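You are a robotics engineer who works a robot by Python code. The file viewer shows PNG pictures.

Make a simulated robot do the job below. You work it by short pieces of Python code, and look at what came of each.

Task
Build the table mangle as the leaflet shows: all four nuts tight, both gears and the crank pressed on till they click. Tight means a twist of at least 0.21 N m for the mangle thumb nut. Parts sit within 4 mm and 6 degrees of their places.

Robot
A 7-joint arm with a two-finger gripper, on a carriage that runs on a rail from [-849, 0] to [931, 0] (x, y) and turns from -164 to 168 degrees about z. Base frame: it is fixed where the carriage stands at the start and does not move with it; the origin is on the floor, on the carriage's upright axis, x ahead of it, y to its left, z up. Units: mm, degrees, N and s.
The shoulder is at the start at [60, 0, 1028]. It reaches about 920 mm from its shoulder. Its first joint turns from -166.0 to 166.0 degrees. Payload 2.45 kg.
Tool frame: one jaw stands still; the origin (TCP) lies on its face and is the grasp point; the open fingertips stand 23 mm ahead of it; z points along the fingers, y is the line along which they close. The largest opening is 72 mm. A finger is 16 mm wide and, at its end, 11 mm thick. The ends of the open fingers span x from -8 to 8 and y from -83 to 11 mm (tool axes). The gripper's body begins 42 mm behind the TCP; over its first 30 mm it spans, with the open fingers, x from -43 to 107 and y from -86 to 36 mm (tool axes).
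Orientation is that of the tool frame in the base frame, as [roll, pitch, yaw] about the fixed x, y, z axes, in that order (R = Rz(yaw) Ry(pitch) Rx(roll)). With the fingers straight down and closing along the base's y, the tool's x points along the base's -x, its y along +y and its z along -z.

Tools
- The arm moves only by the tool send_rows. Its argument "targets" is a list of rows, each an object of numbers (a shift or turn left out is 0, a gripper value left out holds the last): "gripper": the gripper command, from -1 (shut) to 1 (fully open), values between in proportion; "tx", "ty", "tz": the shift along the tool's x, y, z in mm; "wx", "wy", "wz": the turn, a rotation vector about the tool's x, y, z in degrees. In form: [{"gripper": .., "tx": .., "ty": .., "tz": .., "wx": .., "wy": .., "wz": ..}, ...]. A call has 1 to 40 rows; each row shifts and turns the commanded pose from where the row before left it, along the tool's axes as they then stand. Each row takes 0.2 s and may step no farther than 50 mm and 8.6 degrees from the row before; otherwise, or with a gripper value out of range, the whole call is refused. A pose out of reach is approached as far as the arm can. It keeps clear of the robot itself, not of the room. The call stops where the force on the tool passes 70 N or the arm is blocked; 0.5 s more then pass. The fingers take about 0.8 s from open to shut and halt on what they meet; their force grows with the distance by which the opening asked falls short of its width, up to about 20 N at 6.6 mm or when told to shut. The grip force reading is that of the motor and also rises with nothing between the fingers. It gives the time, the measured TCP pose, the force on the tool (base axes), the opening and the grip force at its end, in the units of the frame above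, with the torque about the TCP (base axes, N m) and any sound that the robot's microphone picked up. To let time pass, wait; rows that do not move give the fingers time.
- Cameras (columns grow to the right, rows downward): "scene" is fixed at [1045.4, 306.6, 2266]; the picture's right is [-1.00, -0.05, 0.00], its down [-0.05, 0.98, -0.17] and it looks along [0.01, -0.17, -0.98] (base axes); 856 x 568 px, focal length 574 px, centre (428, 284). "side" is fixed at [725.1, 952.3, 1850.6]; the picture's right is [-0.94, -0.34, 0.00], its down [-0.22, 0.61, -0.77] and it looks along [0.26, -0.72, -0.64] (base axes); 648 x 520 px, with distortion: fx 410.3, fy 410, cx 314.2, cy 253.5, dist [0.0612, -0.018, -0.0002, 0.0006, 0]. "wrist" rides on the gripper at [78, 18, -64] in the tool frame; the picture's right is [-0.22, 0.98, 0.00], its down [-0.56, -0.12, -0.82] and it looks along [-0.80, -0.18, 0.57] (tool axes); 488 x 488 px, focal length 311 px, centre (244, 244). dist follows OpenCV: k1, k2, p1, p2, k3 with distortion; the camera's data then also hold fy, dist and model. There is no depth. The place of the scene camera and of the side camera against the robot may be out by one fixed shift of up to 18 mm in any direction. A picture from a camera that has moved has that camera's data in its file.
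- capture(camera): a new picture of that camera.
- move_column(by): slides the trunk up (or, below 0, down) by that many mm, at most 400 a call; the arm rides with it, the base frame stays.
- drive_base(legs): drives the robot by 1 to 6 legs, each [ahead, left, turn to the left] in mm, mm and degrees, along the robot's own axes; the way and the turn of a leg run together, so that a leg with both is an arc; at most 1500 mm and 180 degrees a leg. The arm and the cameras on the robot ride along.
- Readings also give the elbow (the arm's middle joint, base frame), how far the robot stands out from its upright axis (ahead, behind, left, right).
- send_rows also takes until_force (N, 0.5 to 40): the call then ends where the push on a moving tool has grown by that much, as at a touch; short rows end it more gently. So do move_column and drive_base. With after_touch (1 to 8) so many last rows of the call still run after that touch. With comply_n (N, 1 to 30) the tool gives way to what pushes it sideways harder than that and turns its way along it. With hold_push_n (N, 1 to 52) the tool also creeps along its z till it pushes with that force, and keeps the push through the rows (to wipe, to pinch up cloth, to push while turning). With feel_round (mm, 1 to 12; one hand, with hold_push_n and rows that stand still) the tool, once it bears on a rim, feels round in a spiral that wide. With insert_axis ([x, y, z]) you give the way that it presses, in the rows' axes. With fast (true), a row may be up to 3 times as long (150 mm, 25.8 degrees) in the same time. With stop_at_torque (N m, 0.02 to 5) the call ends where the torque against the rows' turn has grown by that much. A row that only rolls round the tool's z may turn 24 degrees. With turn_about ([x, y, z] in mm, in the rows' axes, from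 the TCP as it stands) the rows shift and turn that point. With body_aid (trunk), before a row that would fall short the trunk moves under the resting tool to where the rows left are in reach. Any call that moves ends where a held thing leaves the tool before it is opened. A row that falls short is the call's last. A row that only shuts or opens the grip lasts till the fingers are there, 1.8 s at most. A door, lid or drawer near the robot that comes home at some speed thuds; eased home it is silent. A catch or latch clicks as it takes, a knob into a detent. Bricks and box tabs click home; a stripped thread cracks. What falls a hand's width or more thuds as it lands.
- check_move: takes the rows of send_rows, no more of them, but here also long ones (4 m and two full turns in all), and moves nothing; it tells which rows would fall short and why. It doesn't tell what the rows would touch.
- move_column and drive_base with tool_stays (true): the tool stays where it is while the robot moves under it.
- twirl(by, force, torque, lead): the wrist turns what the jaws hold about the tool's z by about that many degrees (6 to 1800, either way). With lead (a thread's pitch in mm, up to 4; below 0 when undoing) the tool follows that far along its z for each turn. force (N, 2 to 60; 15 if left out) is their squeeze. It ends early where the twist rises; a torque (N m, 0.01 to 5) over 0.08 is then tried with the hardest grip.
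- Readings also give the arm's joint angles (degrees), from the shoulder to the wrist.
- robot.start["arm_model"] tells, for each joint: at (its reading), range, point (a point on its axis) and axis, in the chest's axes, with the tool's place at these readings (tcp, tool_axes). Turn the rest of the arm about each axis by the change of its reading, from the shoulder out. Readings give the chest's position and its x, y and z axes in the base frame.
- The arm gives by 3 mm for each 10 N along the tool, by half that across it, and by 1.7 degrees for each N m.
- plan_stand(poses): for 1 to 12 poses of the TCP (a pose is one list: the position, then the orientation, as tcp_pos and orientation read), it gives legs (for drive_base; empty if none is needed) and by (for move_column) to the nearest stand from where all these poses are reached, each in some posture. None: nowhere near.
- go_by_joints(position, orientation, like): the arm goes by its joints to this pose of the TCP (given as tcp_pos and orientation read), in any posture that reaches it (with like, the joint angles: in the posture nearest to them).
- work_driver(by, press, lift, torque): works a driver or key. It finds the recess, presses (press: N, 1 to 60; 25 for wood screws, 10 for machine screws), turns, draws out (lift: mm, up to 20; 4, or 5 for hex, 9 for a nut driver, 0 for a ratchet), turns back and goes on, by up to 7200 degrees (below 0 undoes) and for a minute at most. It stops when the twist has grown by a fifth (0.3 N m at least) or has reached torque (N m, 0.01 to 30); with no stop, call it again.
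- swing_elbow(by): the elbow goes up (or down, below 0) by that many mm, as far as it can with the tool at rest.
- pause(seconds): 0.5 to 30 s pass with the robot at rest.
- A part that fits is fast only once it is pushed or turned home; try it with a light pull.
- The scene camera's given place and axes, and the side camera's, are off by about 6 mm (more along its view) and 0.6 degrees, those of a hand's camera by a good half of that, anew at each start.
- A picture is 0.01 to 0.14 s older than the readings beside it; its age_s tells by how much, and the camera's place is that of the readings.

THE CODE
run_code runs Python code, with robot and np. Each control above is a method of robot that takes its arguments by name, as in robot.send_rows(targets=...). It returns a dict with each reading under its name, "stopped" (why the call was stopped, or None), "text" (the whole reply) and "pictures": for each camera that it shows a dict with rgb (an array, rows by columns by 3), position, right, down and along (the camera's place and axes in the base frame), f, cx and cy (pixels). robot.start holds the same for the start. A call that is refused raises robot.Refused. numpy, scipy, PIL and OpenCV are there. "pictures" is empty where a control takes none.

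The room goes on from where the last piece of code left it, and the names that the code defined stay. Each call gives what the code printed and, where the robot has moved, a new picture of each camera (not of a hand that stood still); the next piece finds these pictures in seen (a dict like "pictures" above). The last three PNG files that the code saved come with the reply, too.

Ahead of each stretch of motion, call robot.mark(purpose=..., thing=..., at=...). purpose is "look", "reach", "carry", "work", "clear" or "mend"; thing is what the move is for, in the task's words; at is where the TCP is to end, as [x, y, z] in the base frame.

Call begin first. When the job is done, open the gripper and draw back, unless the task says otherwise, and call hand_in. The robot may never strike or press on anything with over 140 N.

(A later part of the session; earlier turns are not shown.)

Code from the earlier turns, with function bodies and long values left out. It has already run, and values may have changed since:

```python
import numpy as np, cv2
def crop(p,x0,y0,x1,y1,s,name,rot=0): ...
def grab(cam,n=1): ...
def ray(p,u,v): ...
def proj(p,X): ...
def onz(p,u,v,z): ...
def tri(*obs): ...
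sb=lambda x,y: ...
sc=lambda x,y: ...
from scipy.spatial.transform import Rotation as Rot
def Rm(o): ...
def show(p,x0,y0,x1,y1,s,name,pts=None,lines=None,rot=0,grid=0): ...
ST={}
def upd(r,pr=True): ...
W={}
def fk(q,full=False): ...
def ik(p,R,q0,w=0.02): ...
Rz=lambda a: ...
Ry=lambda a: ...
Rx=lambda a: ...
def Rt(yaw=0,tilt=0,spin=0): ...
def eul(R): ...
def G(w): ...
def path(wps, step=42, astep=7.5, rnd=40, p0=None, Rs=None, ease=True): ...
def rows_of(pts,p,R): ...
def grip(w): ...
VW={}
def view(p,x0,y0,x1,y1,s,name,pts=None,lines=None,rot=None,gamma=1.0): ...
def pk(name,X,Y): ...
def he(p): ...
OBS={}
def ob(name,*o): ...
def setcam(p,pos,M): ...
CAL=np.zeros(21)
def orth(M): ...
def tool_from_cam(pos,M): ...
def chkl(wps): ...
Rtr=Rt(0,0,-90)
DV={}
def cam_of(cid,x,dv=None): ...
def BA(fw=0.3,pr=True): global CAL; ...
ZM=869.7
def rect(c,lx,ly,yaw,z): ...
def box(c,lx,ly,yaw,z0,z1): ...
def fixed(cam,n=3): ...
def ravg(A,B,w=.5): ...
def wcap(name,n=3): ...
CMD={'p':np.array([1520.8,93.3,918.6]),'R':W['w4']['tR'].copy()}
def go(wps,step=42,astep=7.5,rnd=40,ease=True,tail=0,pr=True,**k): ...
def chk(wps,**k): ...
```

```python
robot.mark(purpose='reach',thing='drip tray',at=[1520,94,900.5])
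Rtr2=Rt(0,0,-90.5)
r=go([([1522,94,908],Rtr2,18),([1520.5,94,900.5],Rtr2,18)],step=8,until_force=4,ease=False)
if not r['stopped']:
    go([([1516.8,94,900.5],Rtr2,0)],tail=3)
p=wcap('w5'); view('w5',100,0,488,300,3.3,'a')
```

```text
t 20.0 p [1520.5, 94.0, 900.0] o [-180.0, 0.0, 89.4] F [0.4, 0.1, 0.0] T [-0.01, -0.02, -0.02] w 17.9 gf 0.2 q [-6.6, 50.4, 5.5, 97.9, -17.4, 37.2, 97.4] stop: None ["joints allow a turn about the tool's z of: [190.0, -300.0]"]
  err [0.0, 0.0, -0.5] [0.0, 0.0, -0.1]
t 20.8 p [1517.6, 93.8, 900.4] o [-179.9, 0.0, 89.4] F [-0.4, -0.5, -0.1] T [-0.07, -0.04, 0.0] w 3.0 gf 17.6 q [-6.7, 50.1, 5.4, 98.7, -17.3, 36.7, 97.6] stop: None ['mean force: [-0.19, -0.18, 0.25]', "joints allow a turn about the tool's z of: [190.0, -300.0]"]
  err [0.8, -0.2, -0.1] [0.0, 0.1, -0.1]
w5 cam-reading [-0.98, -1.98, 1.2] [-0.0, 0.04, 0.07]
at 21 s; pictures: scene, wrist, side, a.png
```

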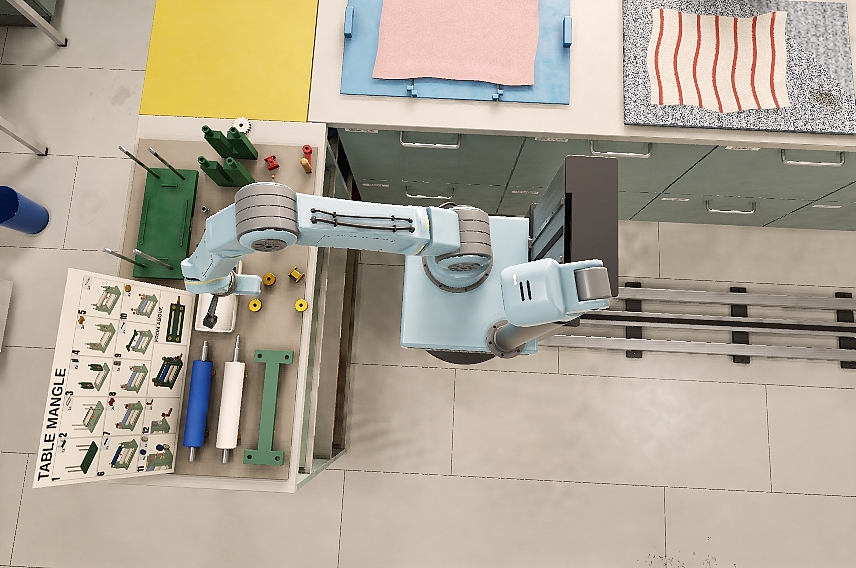

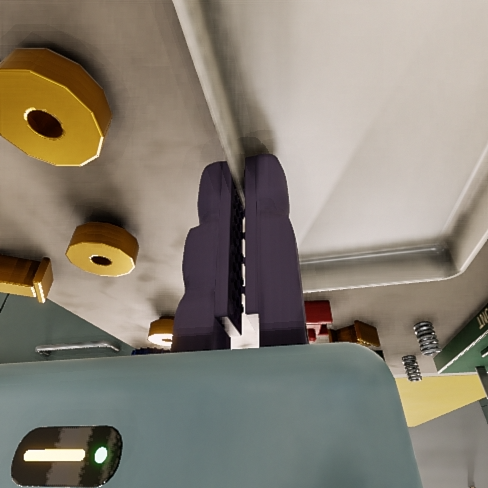

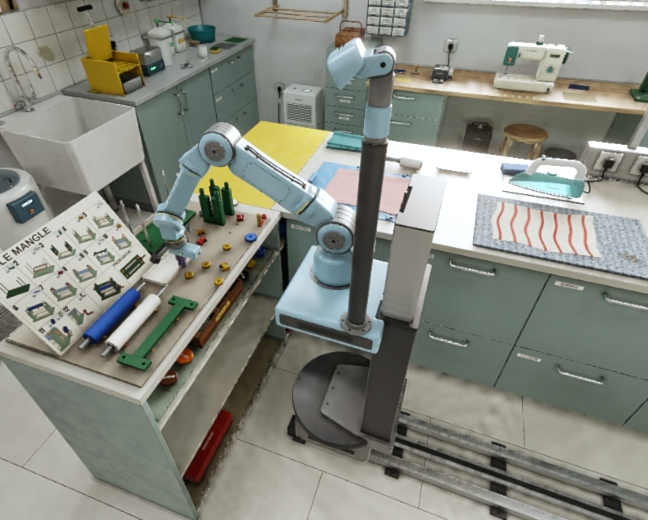

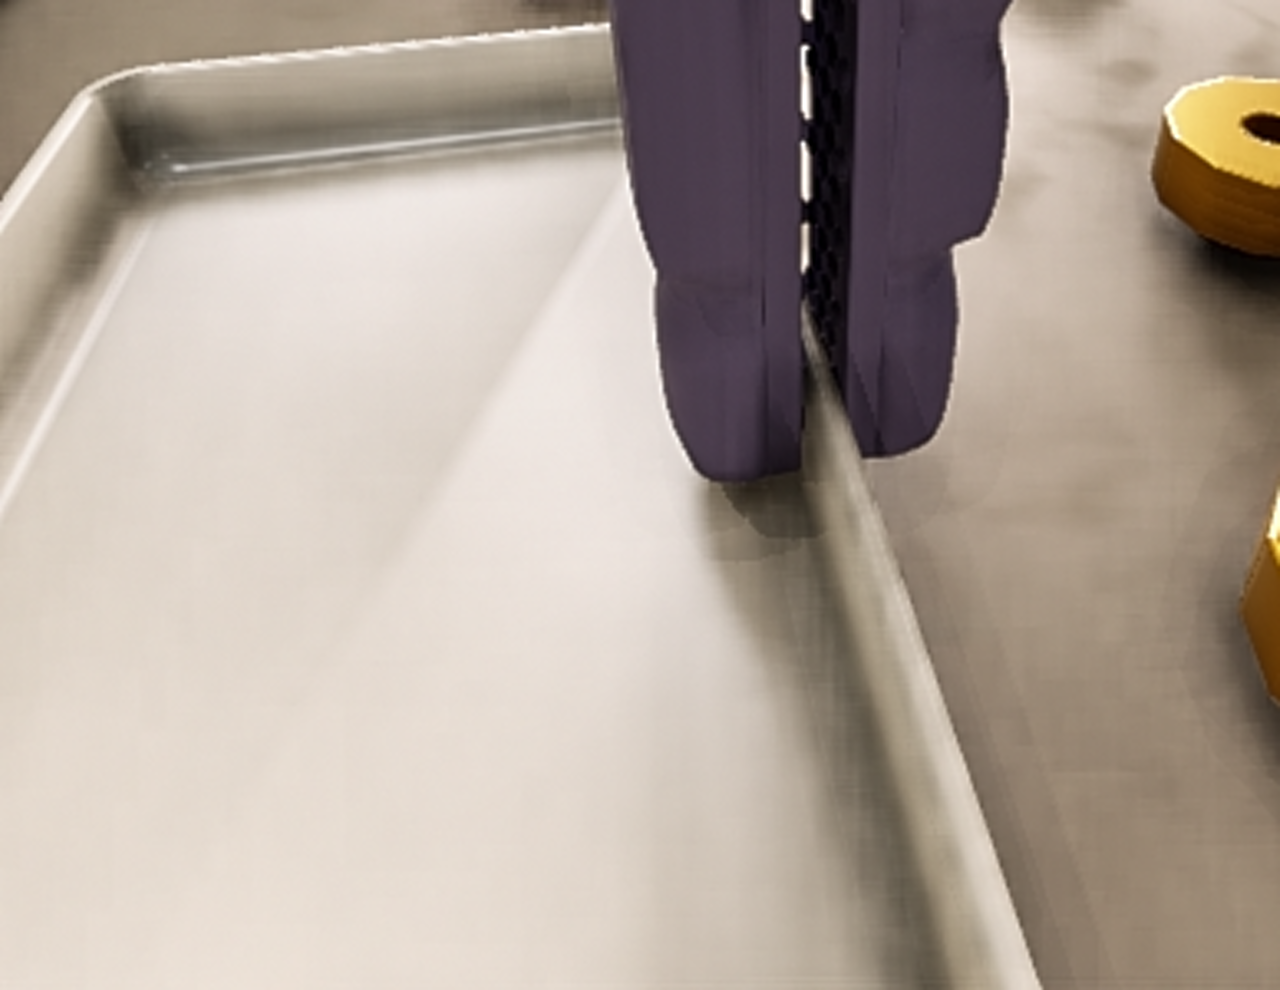

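```python
for k,w_ in W.items():
    if 'cp' in w_: w_['tp']=0.8*w_['rp']+0.2*w_['cp']
for k,rp in {'w1':[1440.3,-38.8,1108.7],'w2':[1516.2,58.7,1000.8],'w3':[1515.9,59.1,911.8],'w4':[1521.4,93.4,918.5]}.items():
    rp=np.array(rp); W[k]['tp']=rp+(W[k]['tp']-rp)*0.4
def wcap(name,n=3):
    p=grab('wrist',n); M=np.stack([p['right'],p['down'],p['along']],1)
    tp,tR=tool_from_cam(p['position'],M); p['cp'],p['cR'],p['rp'],p['rR']=tp,tR,ST['p'].copy(),ST['R'].copy()
    p['cmd']=(CMD['p'].copy(),CMD['R'].copy())
    p['tp'],p['tR']=0.2*tp+0.8*ST['p'],ravg(tR,ST['R']); p['id']=name; p['w']=ST['r']['width']; W[name]=p
    p.update(cam_of(name,CAL)); print(name,'cam-reading',np.round(tp-ST['p'],2).tolist(),np.round(np.degrees(Rot.from_matrix(tR@ST['R'].T).as_rotvec()),2).tolist())
    return p
robot.mark(purpose='carry',thing='drip tray',at=[1669,-76.5,935])
Rtr3=Rt(0,0,-89.7)
go([([1515,94,950],Rtr2),([1530,-76.5,952],Rtr3),([1668,-76.5,940],Rtr3)],step=32,rnd=30,tail=2)
p=wcap('w6'); view('w6',0,0,488,400,2.6,'a')
```

```text
t 24.1 p [1666.9, -75.2, 938.5] o [-179.9, -0.2, 90.1] F [-0.6, -0.6, -2.3] T [-0.04, 0.04, 0.02] w 3.3 gf 17.7 q [8.8, 64.5, 6.6, 55.3, -26.5, 71.4, 67.2] stop: None ['mean force: [0.42, 0.12, -1.04]', "joints allow a turn about the tool's z of: [150.0, -250.0]"]
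  err [-1.1, 1.3, -1.5] [0.2, 0.1, -0.2]
w6 cam-reading [0.35, -0.85, 2.01] [-0.16, -0.06, 0.04]
at 24 s; pictures: scene, wrist, side, a.png
```

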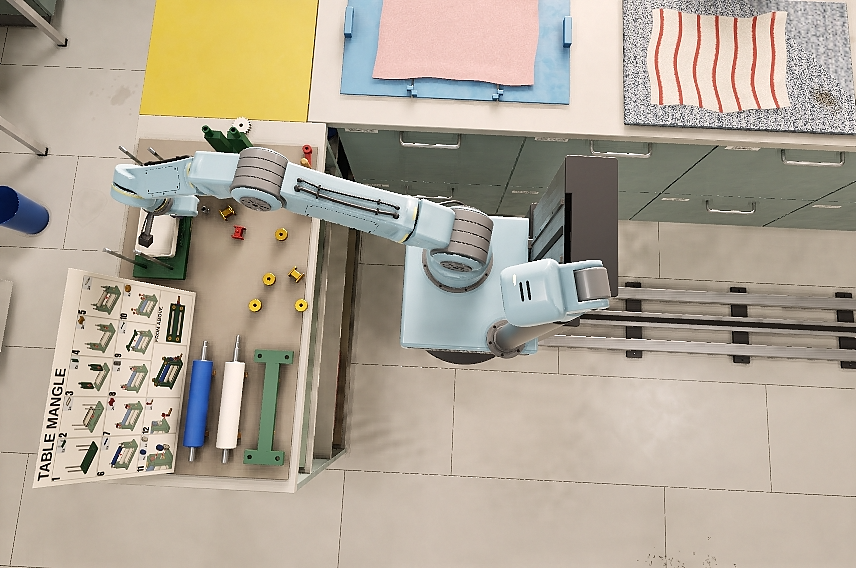

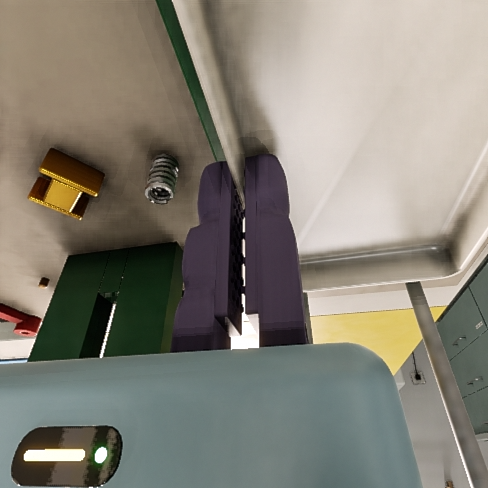

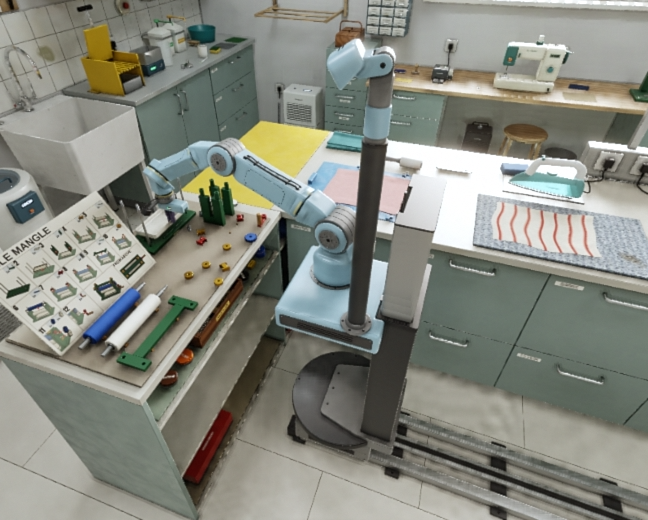

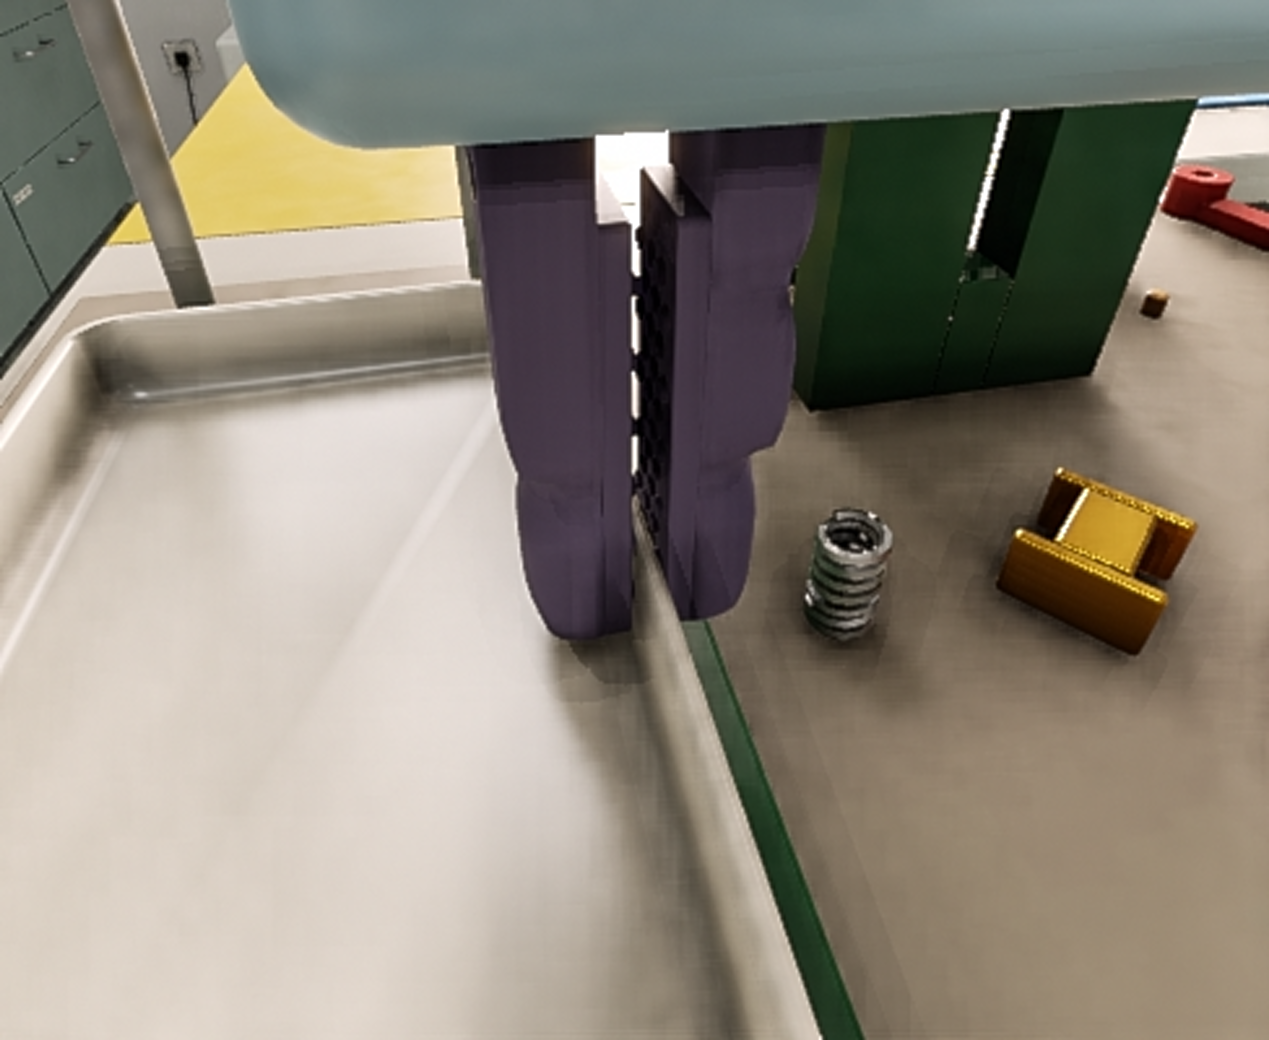

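```python
VW['w6a']=VW['a']
ob('spring1',pk('a',854,536)); ob('cA_bot_f+',pk('a',812,409)); ob('cA_bot_n+',pk('a',1092,374)); ob('cA_slot_f+',pk('a',960,281)); ob('pin1',pk('a',1157,294)); ob('crankhub',pk('a',1203,174))
ob('br1_a',pk('a',1022,534)); ob('br1_b',pk('a',1162,596)); ob('br1_c',pk('a',1061,472)); ob('br1_d',pk('a',1191,524))
ob('br1_c',pk('w2full',413,428)) if 0 else None
BA(pr=['spring1','cA_bot_f+','cA_bot_n+','br1_a','br1_b','br1_c','br1_d']); print({k:np.round(v,2).tolist() for k,v in DV.items()})
zr=ST['p'][2]-900.4+ZM+18.3
for nm,(X,Y) in [('near outer',(822,1035)),('near outer',(690,645)),('-',(130,315)),('-',(470,281)),('far',(0,425)),('far',(62,345))]: print(nm,onz(*pk('w6a',X,Y),zr))
for (X,Y) in [(863,1035),(708,625)]: print('base edge',onz(*pk('w6a',X,Y),885))
for (X,Y) in [(194,303),(100,0)]:
    o,d=ray(*pk('w6a',X,Y)); print('far rod',o+d*(-180.7-o[1])/d[1])
```

```text
pin1 [1461.7 -154.5  868. ] {'scene': [0.5, -4.8], 'side': [1.9, -1.4], 'w0': [-12.3, 0.5], 'w2': [4.3, 0.4], 'w6': [-37.9, -36.4]}
spring1 [1617.6 -102.3  890.3] {}
cA_bot_n+ [1505.4 -170.5  869.5] {}
cA_bot_f+ [1594.5 -170.9  869.2] {}
br1_a [1580.1 -101.2  883.9] {}
br1_b [1564.   -81.1  883.3] {}
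br1_c [1559.3 -117.3  883.8] {}
br1_d [1544.   -96.3  884. ] {}
cal [-3.87, -1.28, 4.4, 0.27, -0.11, 0.14] sd [0.57, 0.64, 0.84, 0.11, 0.12, 0.11] cost 459.3 133
{'w0': [0.12, -0.1, -0.15, -0.02, -0.02, 0.01], 'w2': [-0.06, 0.07, -0.46, -0.0, 0.05, 0.02], 'w1': [-0.09, 0.06, 0.15, 0.04, 0.03, 0.01], 'w3': [-0.14, 0.5, -0.22, 0.03, 0.0, -0.05], 'w4': [-0.02, -0.25, 0.19, -0.01, 0.01, 0.0], 'w6': [0.19, -0.23, 0.53, -0.02, -0.01, -0.02]}
near outer [1664.8  -20.5  926.1]
near outer [1664.7  -56.9  926.1]
- [1745.7 -151.6  926.1]
- [1683.3 -152.9  926.1]
far [1755.2 -118.4  926.1]
far [1754.2 -142.3  926.1]
base edge [1649.4  -30.   885. ]
base edge [1649.6  -91.6  885. ]
far rod [1744.1 -180.7  913.4]
far rod [1742.5 -180.7  974.7]
at 24 s; pictures: none, as the robot has not moved
```

```python
OBS['pin2']={'w6':OBS['pin1'].pop('w6')}; ob('pin2',pk('w0a',670,97))
robot.mark(purpose='carry',thing='drip tray',at=[1669,-78.5,916])
go([([1669.3,-78.7,926],Rtr3)],step=20)
r=go([([1669.3,-78.7,913],Rtr3)],step=3,until_force=3,ease=False)
p=wcap('w7'); view('w7',0,0,488,400,2.6,'a')
```

```text
t 24.9 p [1668.3, -80.1, 925.6] o [-180.0, -0.2, 90.1] F [-0.2, -0.1, -1.8] T [-0.02, 0.06, 0.03] w 3.3 gf 18.1 q [9.0, 65.9, 6.5, 54.6, -26.2, 70.4, 67.2] stop: None ["joints allow a turn about the tool's z of: [150.0, -250.0]"]
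  err [-1.0, -1.4, -0.4] [0.2, 0.0, -0.2]
t 26.4 p [1667.5, -79.9, 918.8] o [-180.0, -0.2, 90.1] F [0.3, 1.1, 1.2] T [0.01, -0.02, 0.0] w 2.8 gf 17.5 q [8.9, 66.4, 6.4, 54.7, -25.9, 69.5, 67.6] stop: stopped in row 5: the force on the tool changed by as much as was asked; the commanded pose now lies on the row's line, as far along as the tool got ["joints allow a turn about the tool's z of: [150.0, -250.0]", "stopped in row 5: the force on the tool changed by as much as was asked; the commanded pose now lies on the row's line, as far along as the tool got"]
  err [-1.8, -1.2, 5.8] [0.2, 0.0, -0.2]
w7 cam-reading [0.91, 1.73, 0.1] [-0.12, -0.12, -0.05]
at 26 s; pictures: scene, wrist, side, a.png
```

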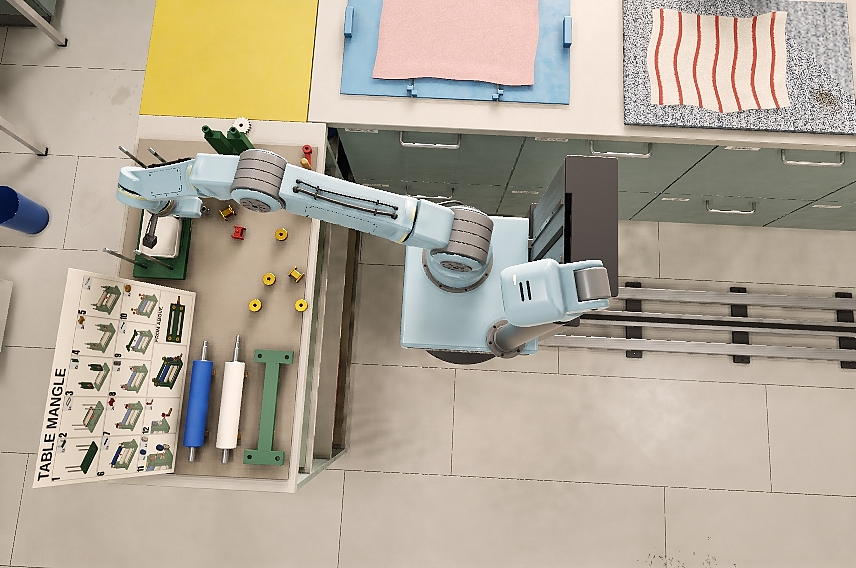

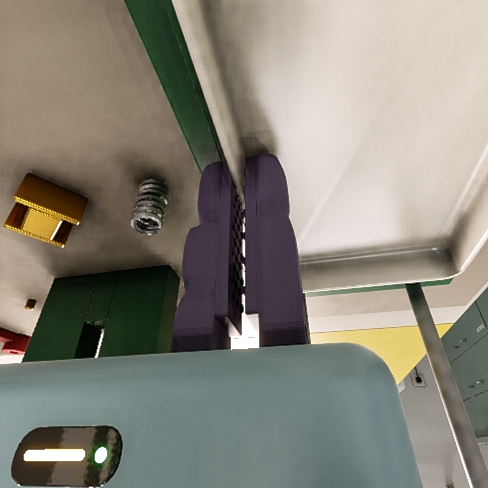

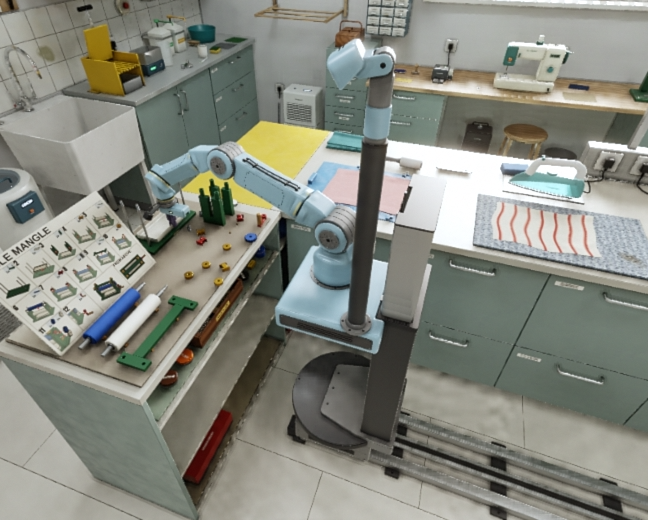

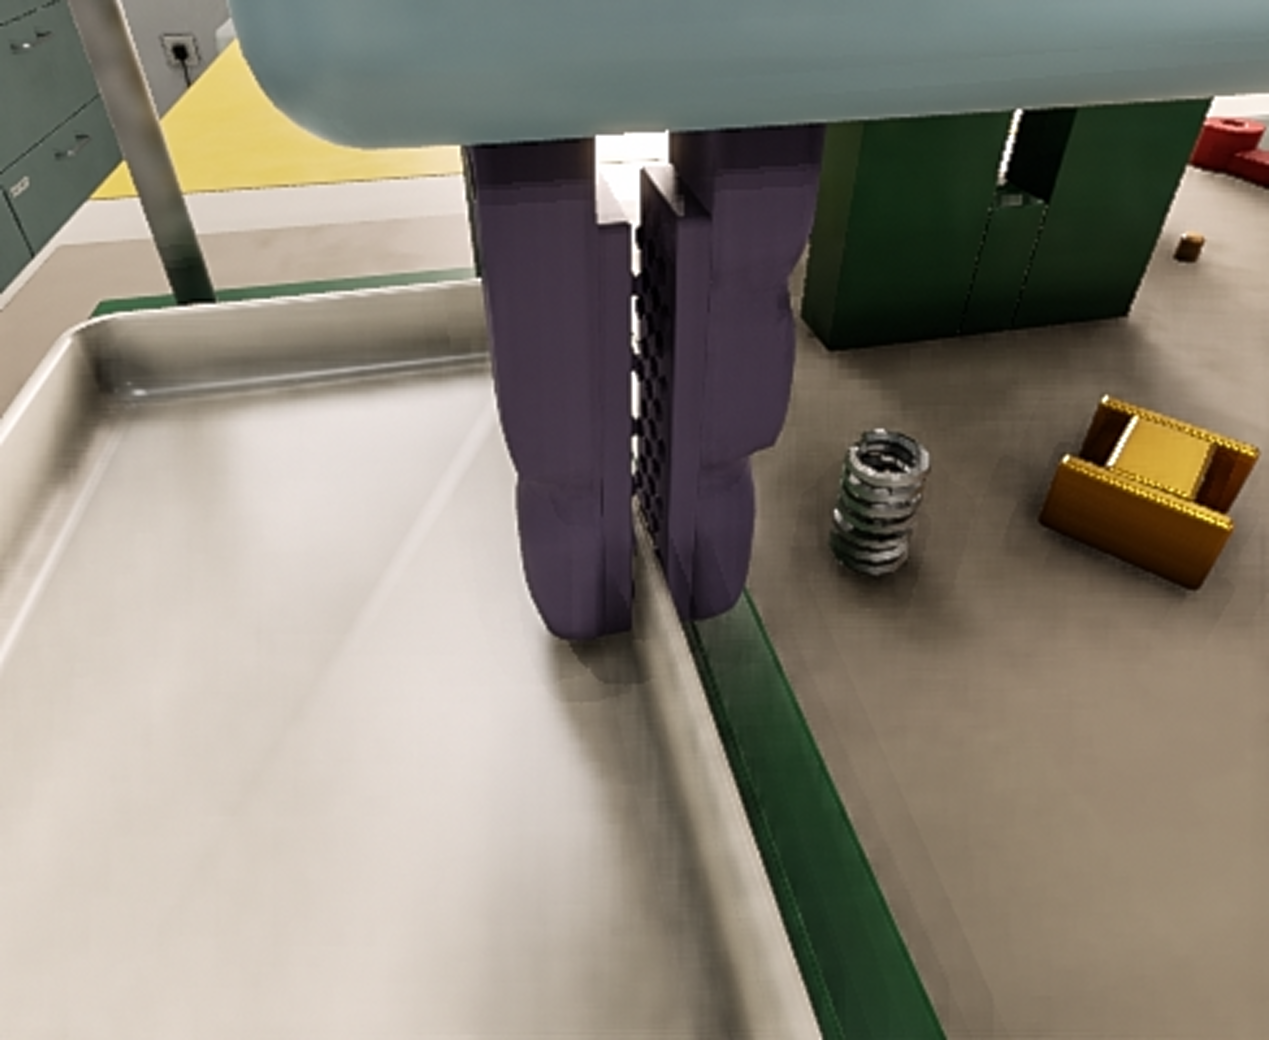

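```python
VW['w7a']=VW['a']
ob('spring1',pk('a',886,457)); ob('cA_bot_f+',pk('a',830,349)); ob('cA_bot_n+',pk('a',1129,315)); ob('cA_slot_f+',pk('a',990,208)); ob('pin2',pk('a',1192,237))
ob('br1_a',pk('a',1069,459)); ob('br1_b',pk('a',1228,519)); ob('br1_c',pk('a',1107,400)); ob('br1_d',pk('a',1254,449))
BA(pr=['spring1','cA_bot_f+']); print({k:np.round(v,2).tolist() for k,v in DV.items()})
zr=ST['p'][2]-900.4+ZM+18.3
for nm,(X,Y) in [('near outer',(822,1035)),('-',(130,313)),('-',(470,279))]: print(nm,onz(*pk('w7a',X,Y),zr))
for z in (884,886,888): print('base edge',onz(*pk('w7a',945,1035),z),onz(*pk('w6a',863,1035),z),onz(*pk('w7a',100,302),z),onz(*pk('w7a',400,273),z),onz(*pk('w2full',100,340),z))
view('w7',110,0,240,180,6,'a',gamma=.6)
Sx=fixed('scene');Dx=fixed('side')
BC=np.array([1711.3,-64.8])
L=box(BC,90,180,0.2,885,903)+[rect(BC,124,280,.2,885)]
view(Sx,120,200,200,285,12,'b',lines=L); view(Dx,120,195,205,265,13,'c',lines=L)
```

```text
spring1 [1617.6 -102.3  890.8] {}
cA_bot_f+ [1594.5 -170.9  869.6] {}
br1_b [1564.   -81.4  883.8] {'w3': [0.3, 1.0], 'w7': [-0.0, -1.0]}
cal [-3.66, -1.45, 4.3, 0.18, -0.16, 0.15] sd [0.55, 0.63, 0.83, 0.1, 0.12, 0.11] cost 54.5 150
{'w0': [0.09, -0.02, -0.22, -0.01, 0.01, 0.01], 'w2': [-0.16, 0.08, -0.37, 0.02, 0.03, -0.01], 'w1': [-0.04, -0.04, 0.35, 0.01, 0.01, -0.0], 'w3': [-0.12, 0.45, -0.13, 0.03, -0.0, -0.06], 'w4': [-0.0, -0.31, 0.23, -0.01, 0.01, 0.01], 'w6': [-0.0, -0.66, 0.65, -0.01, 0.01, 0.03], 'w7': [0.24, 0.44, -0.38, -0.06, -0.02, 0.01]}
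near outer [1665.9  -23.5  906.4]
- [1746.  -154.2  906.4]
- [1684.  -155.   906.4]
base edge [1648.6  -26.7  884. ] [1648.8  -30.7  884. ] [1774.1 -208.7  884. ] [1701.8 -209.6  884. ] [1688.3 -208.6  884. ]
base edge [1649.3  -26.3  886. ] [1649.4  -30.2  886. ] [1772.2 -204.3  886. ] [1701.4 -205.2  886. ] [1686.5 -204.7  886. ]
base edge [1650.1  -25.8  888. ] [1650.   -29.7  888. ] [1770.3 -200.   888. ] [1701.  -200.9  888. ] [1684.7 -200.8  888. ]
at 26 s; pictures: a.png, b.png, c.png
```

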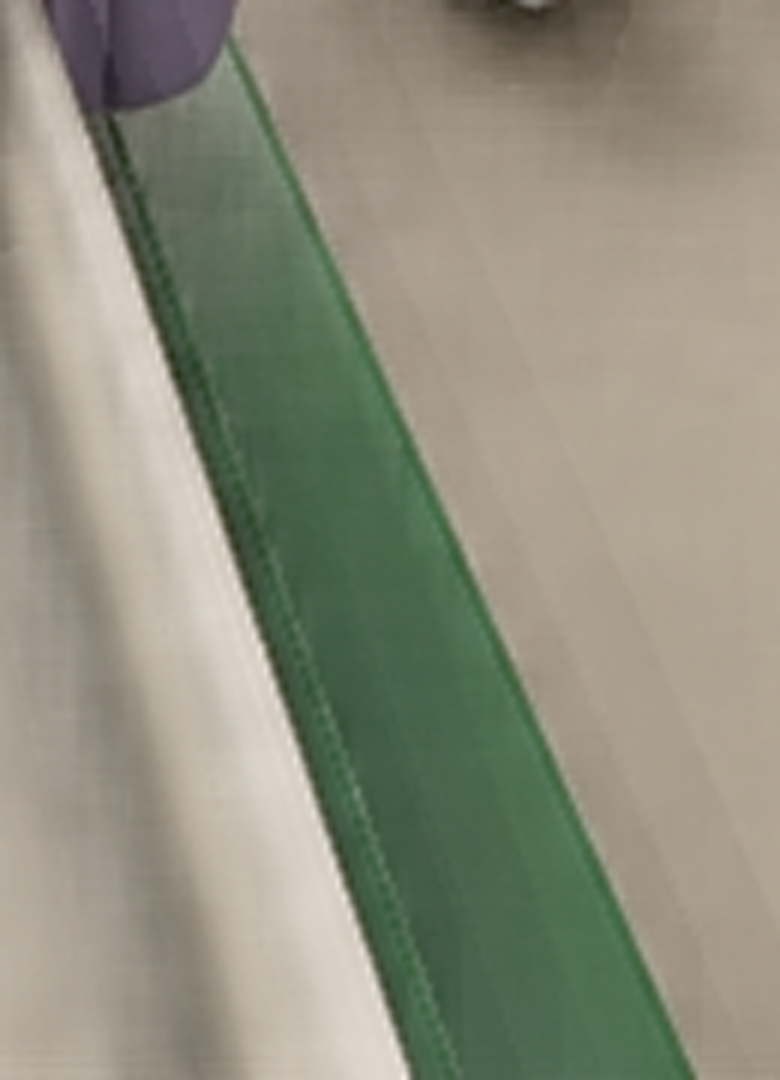

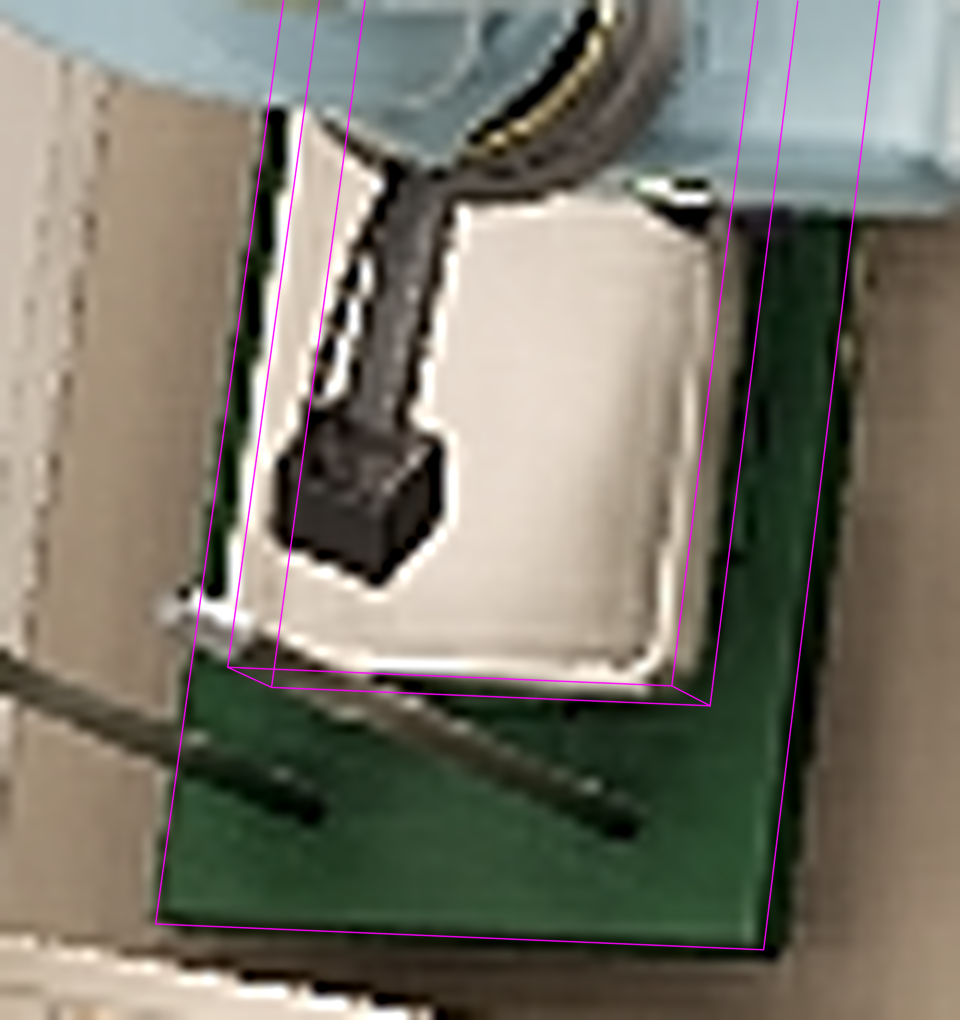

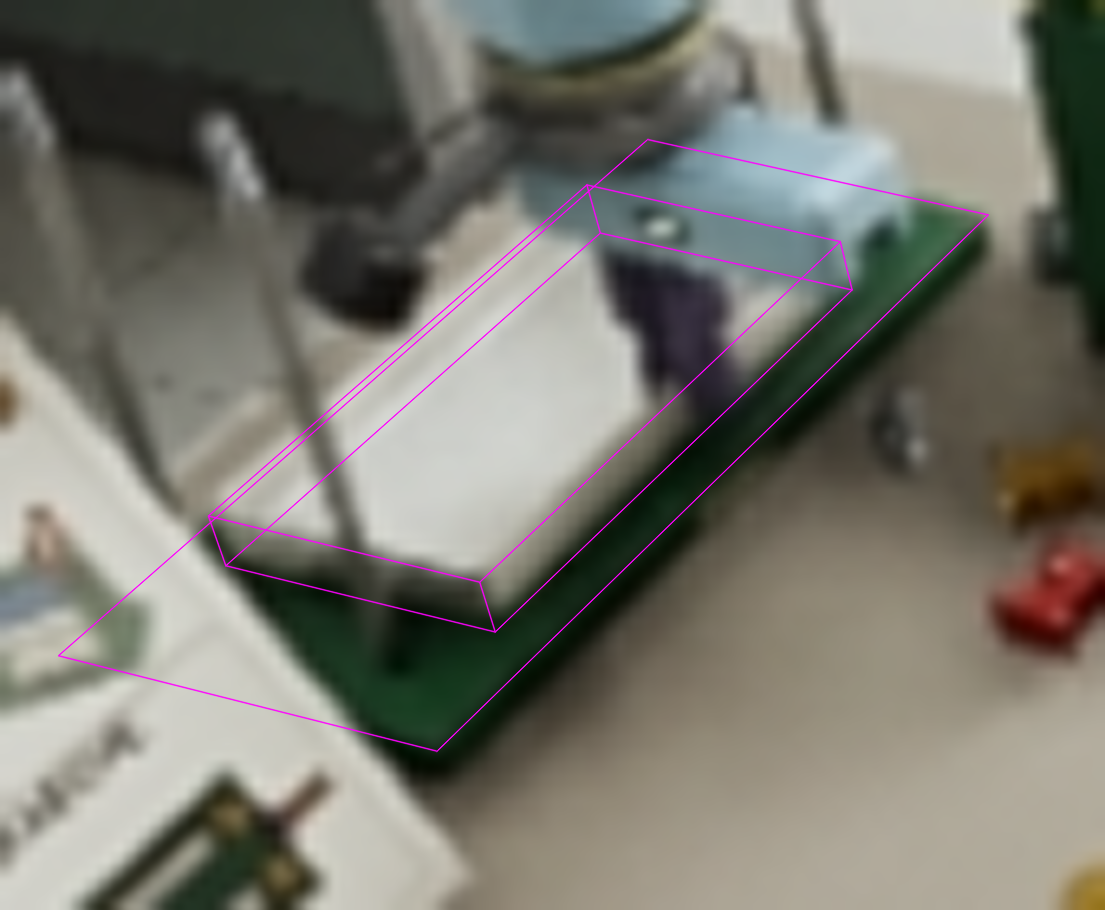

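```python
CMD['p']=np.array([1669.3,-78.7,918.6]);CMD['R']=Rtr3.copy()
robot.mark(purpose='clear',thing='drip tray',at=[1671,-79,945])
go([([1669.3,-78.7,917.2],Rtr3,14)],tail=2)
RC=Rt(0,75,180)
w=[([1672,-78.7,950],Rtr3),([1560,-75,1010],Rt(0,8,-105),45),([1480,-110,1020],Rt(0,42,-148)),([1440,-192,1000],RC)]
chk(w,rnd=25)
robot.mark(purpose='reach',thing='cheek',at=[1440,-192,1000])
go(w,rnd=25,tail=2)
p=wcap('w8'); view('w8',0,0,488,400,2.6,'a',gamma=.8)
```

```text
t 27.1 p [1668.9, -77.6, 917.5] o [-180.0, -0.2, 90.1] F [-0.1, -0.3, 0.3] T [-0.01, 0.02, 0.0] w 14.3 gf 0.0 q [8.9, 66.5, 6.4, 54.8, -25.8, 69.3, 67.6] stop: None ['mean force: [0.21, 0.26, -0.18]', "joints allow a turn about the tool's z of: [150.0, -250.0]"]
  err [-0.4, 1.1, 0.3] [0.2, 0.0, -0.2]
20 every row is in reach
t 31.6 p [1440.0, -191.5, 1000.4] o [179.7, -75.0, 0.3] F [1.0, 0.4, -0.5] T [0.01, -0.04, -0.01] w 44.8 gf 0.0 q [80.1, 65.8, 58.1, 138.3, -1.7, -61.1, 144.2] stop: None ['mean force: [0.04, 0.06, 0.3]', "joints allow a turn about the tool's z of: [100.0, -360.0]"]
  err [0.0, 0.5, 0.4] [-0.08, -0.0, 0.01]
w8 cam-reading [-0.73, 0.19, 1.71] [-0.06, 0.04, -0.13]
at 32 s; pictures: scene, wrist, side, a.png
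```

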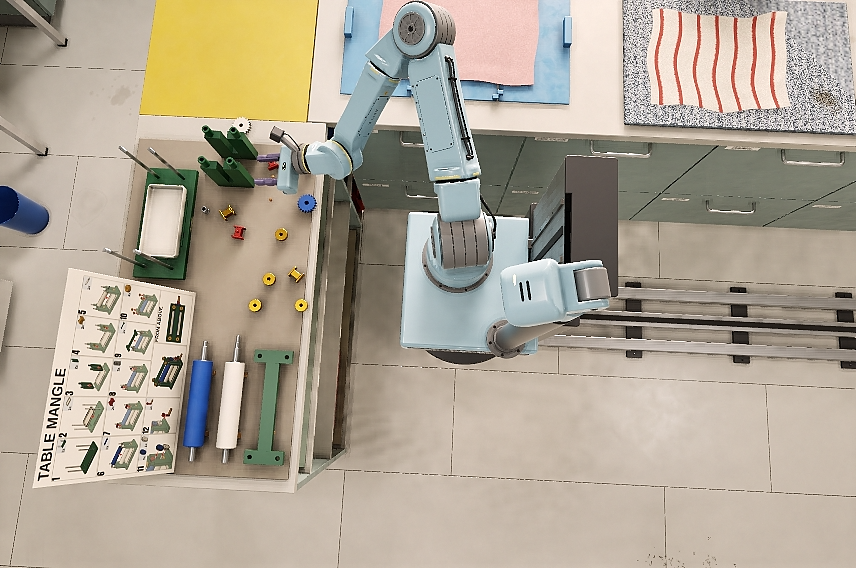

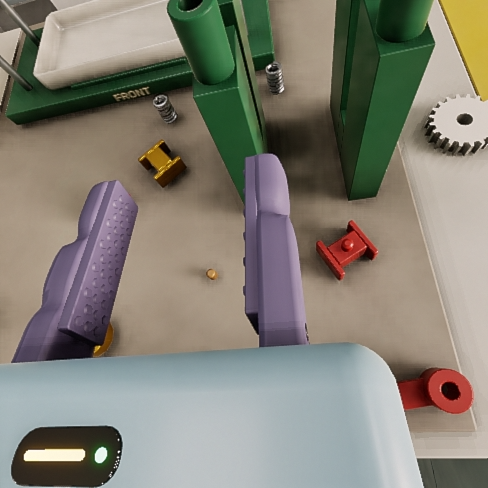

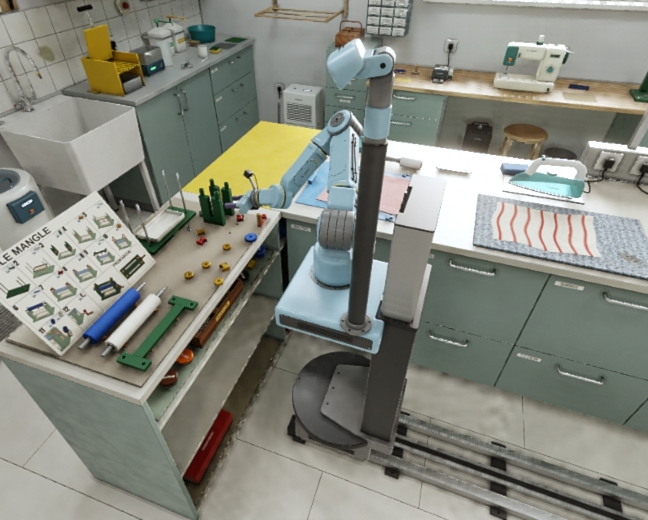

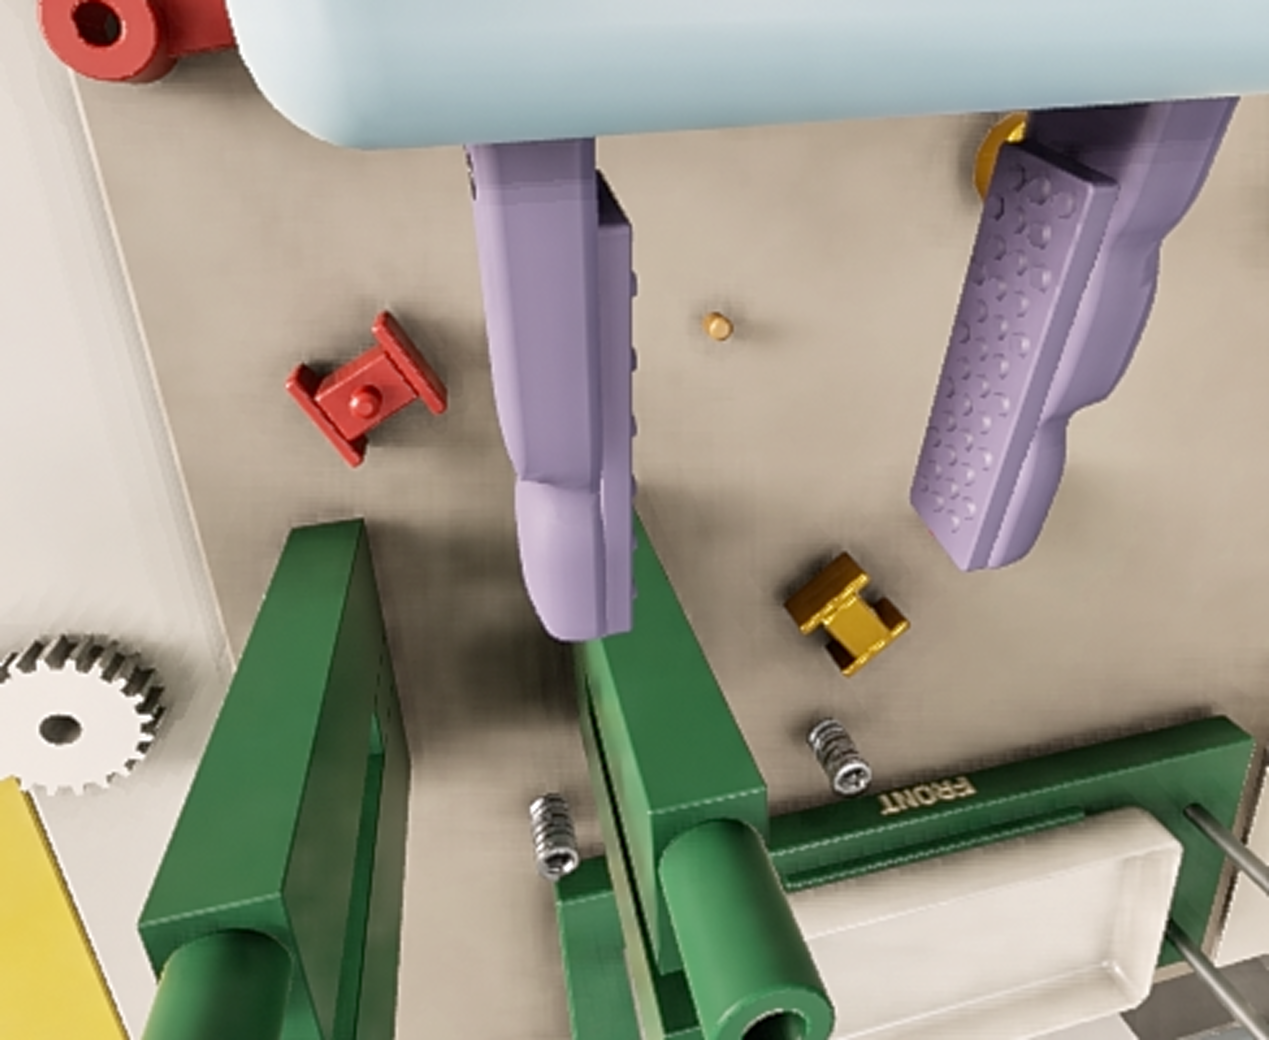

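```python
VW['w8full']=VW['a']
view('w8',140,0,300,130,8,'a',rot=0,gamma=.8)
view('w8',310,0,488,290,4.2,'b',rot=0,gamma=.8)
view('w8',0,20,200,200,6,'c',rot=0,gamma=.8)
```

```text
at 32 s; pictures: a.png, b.png, c.png
```

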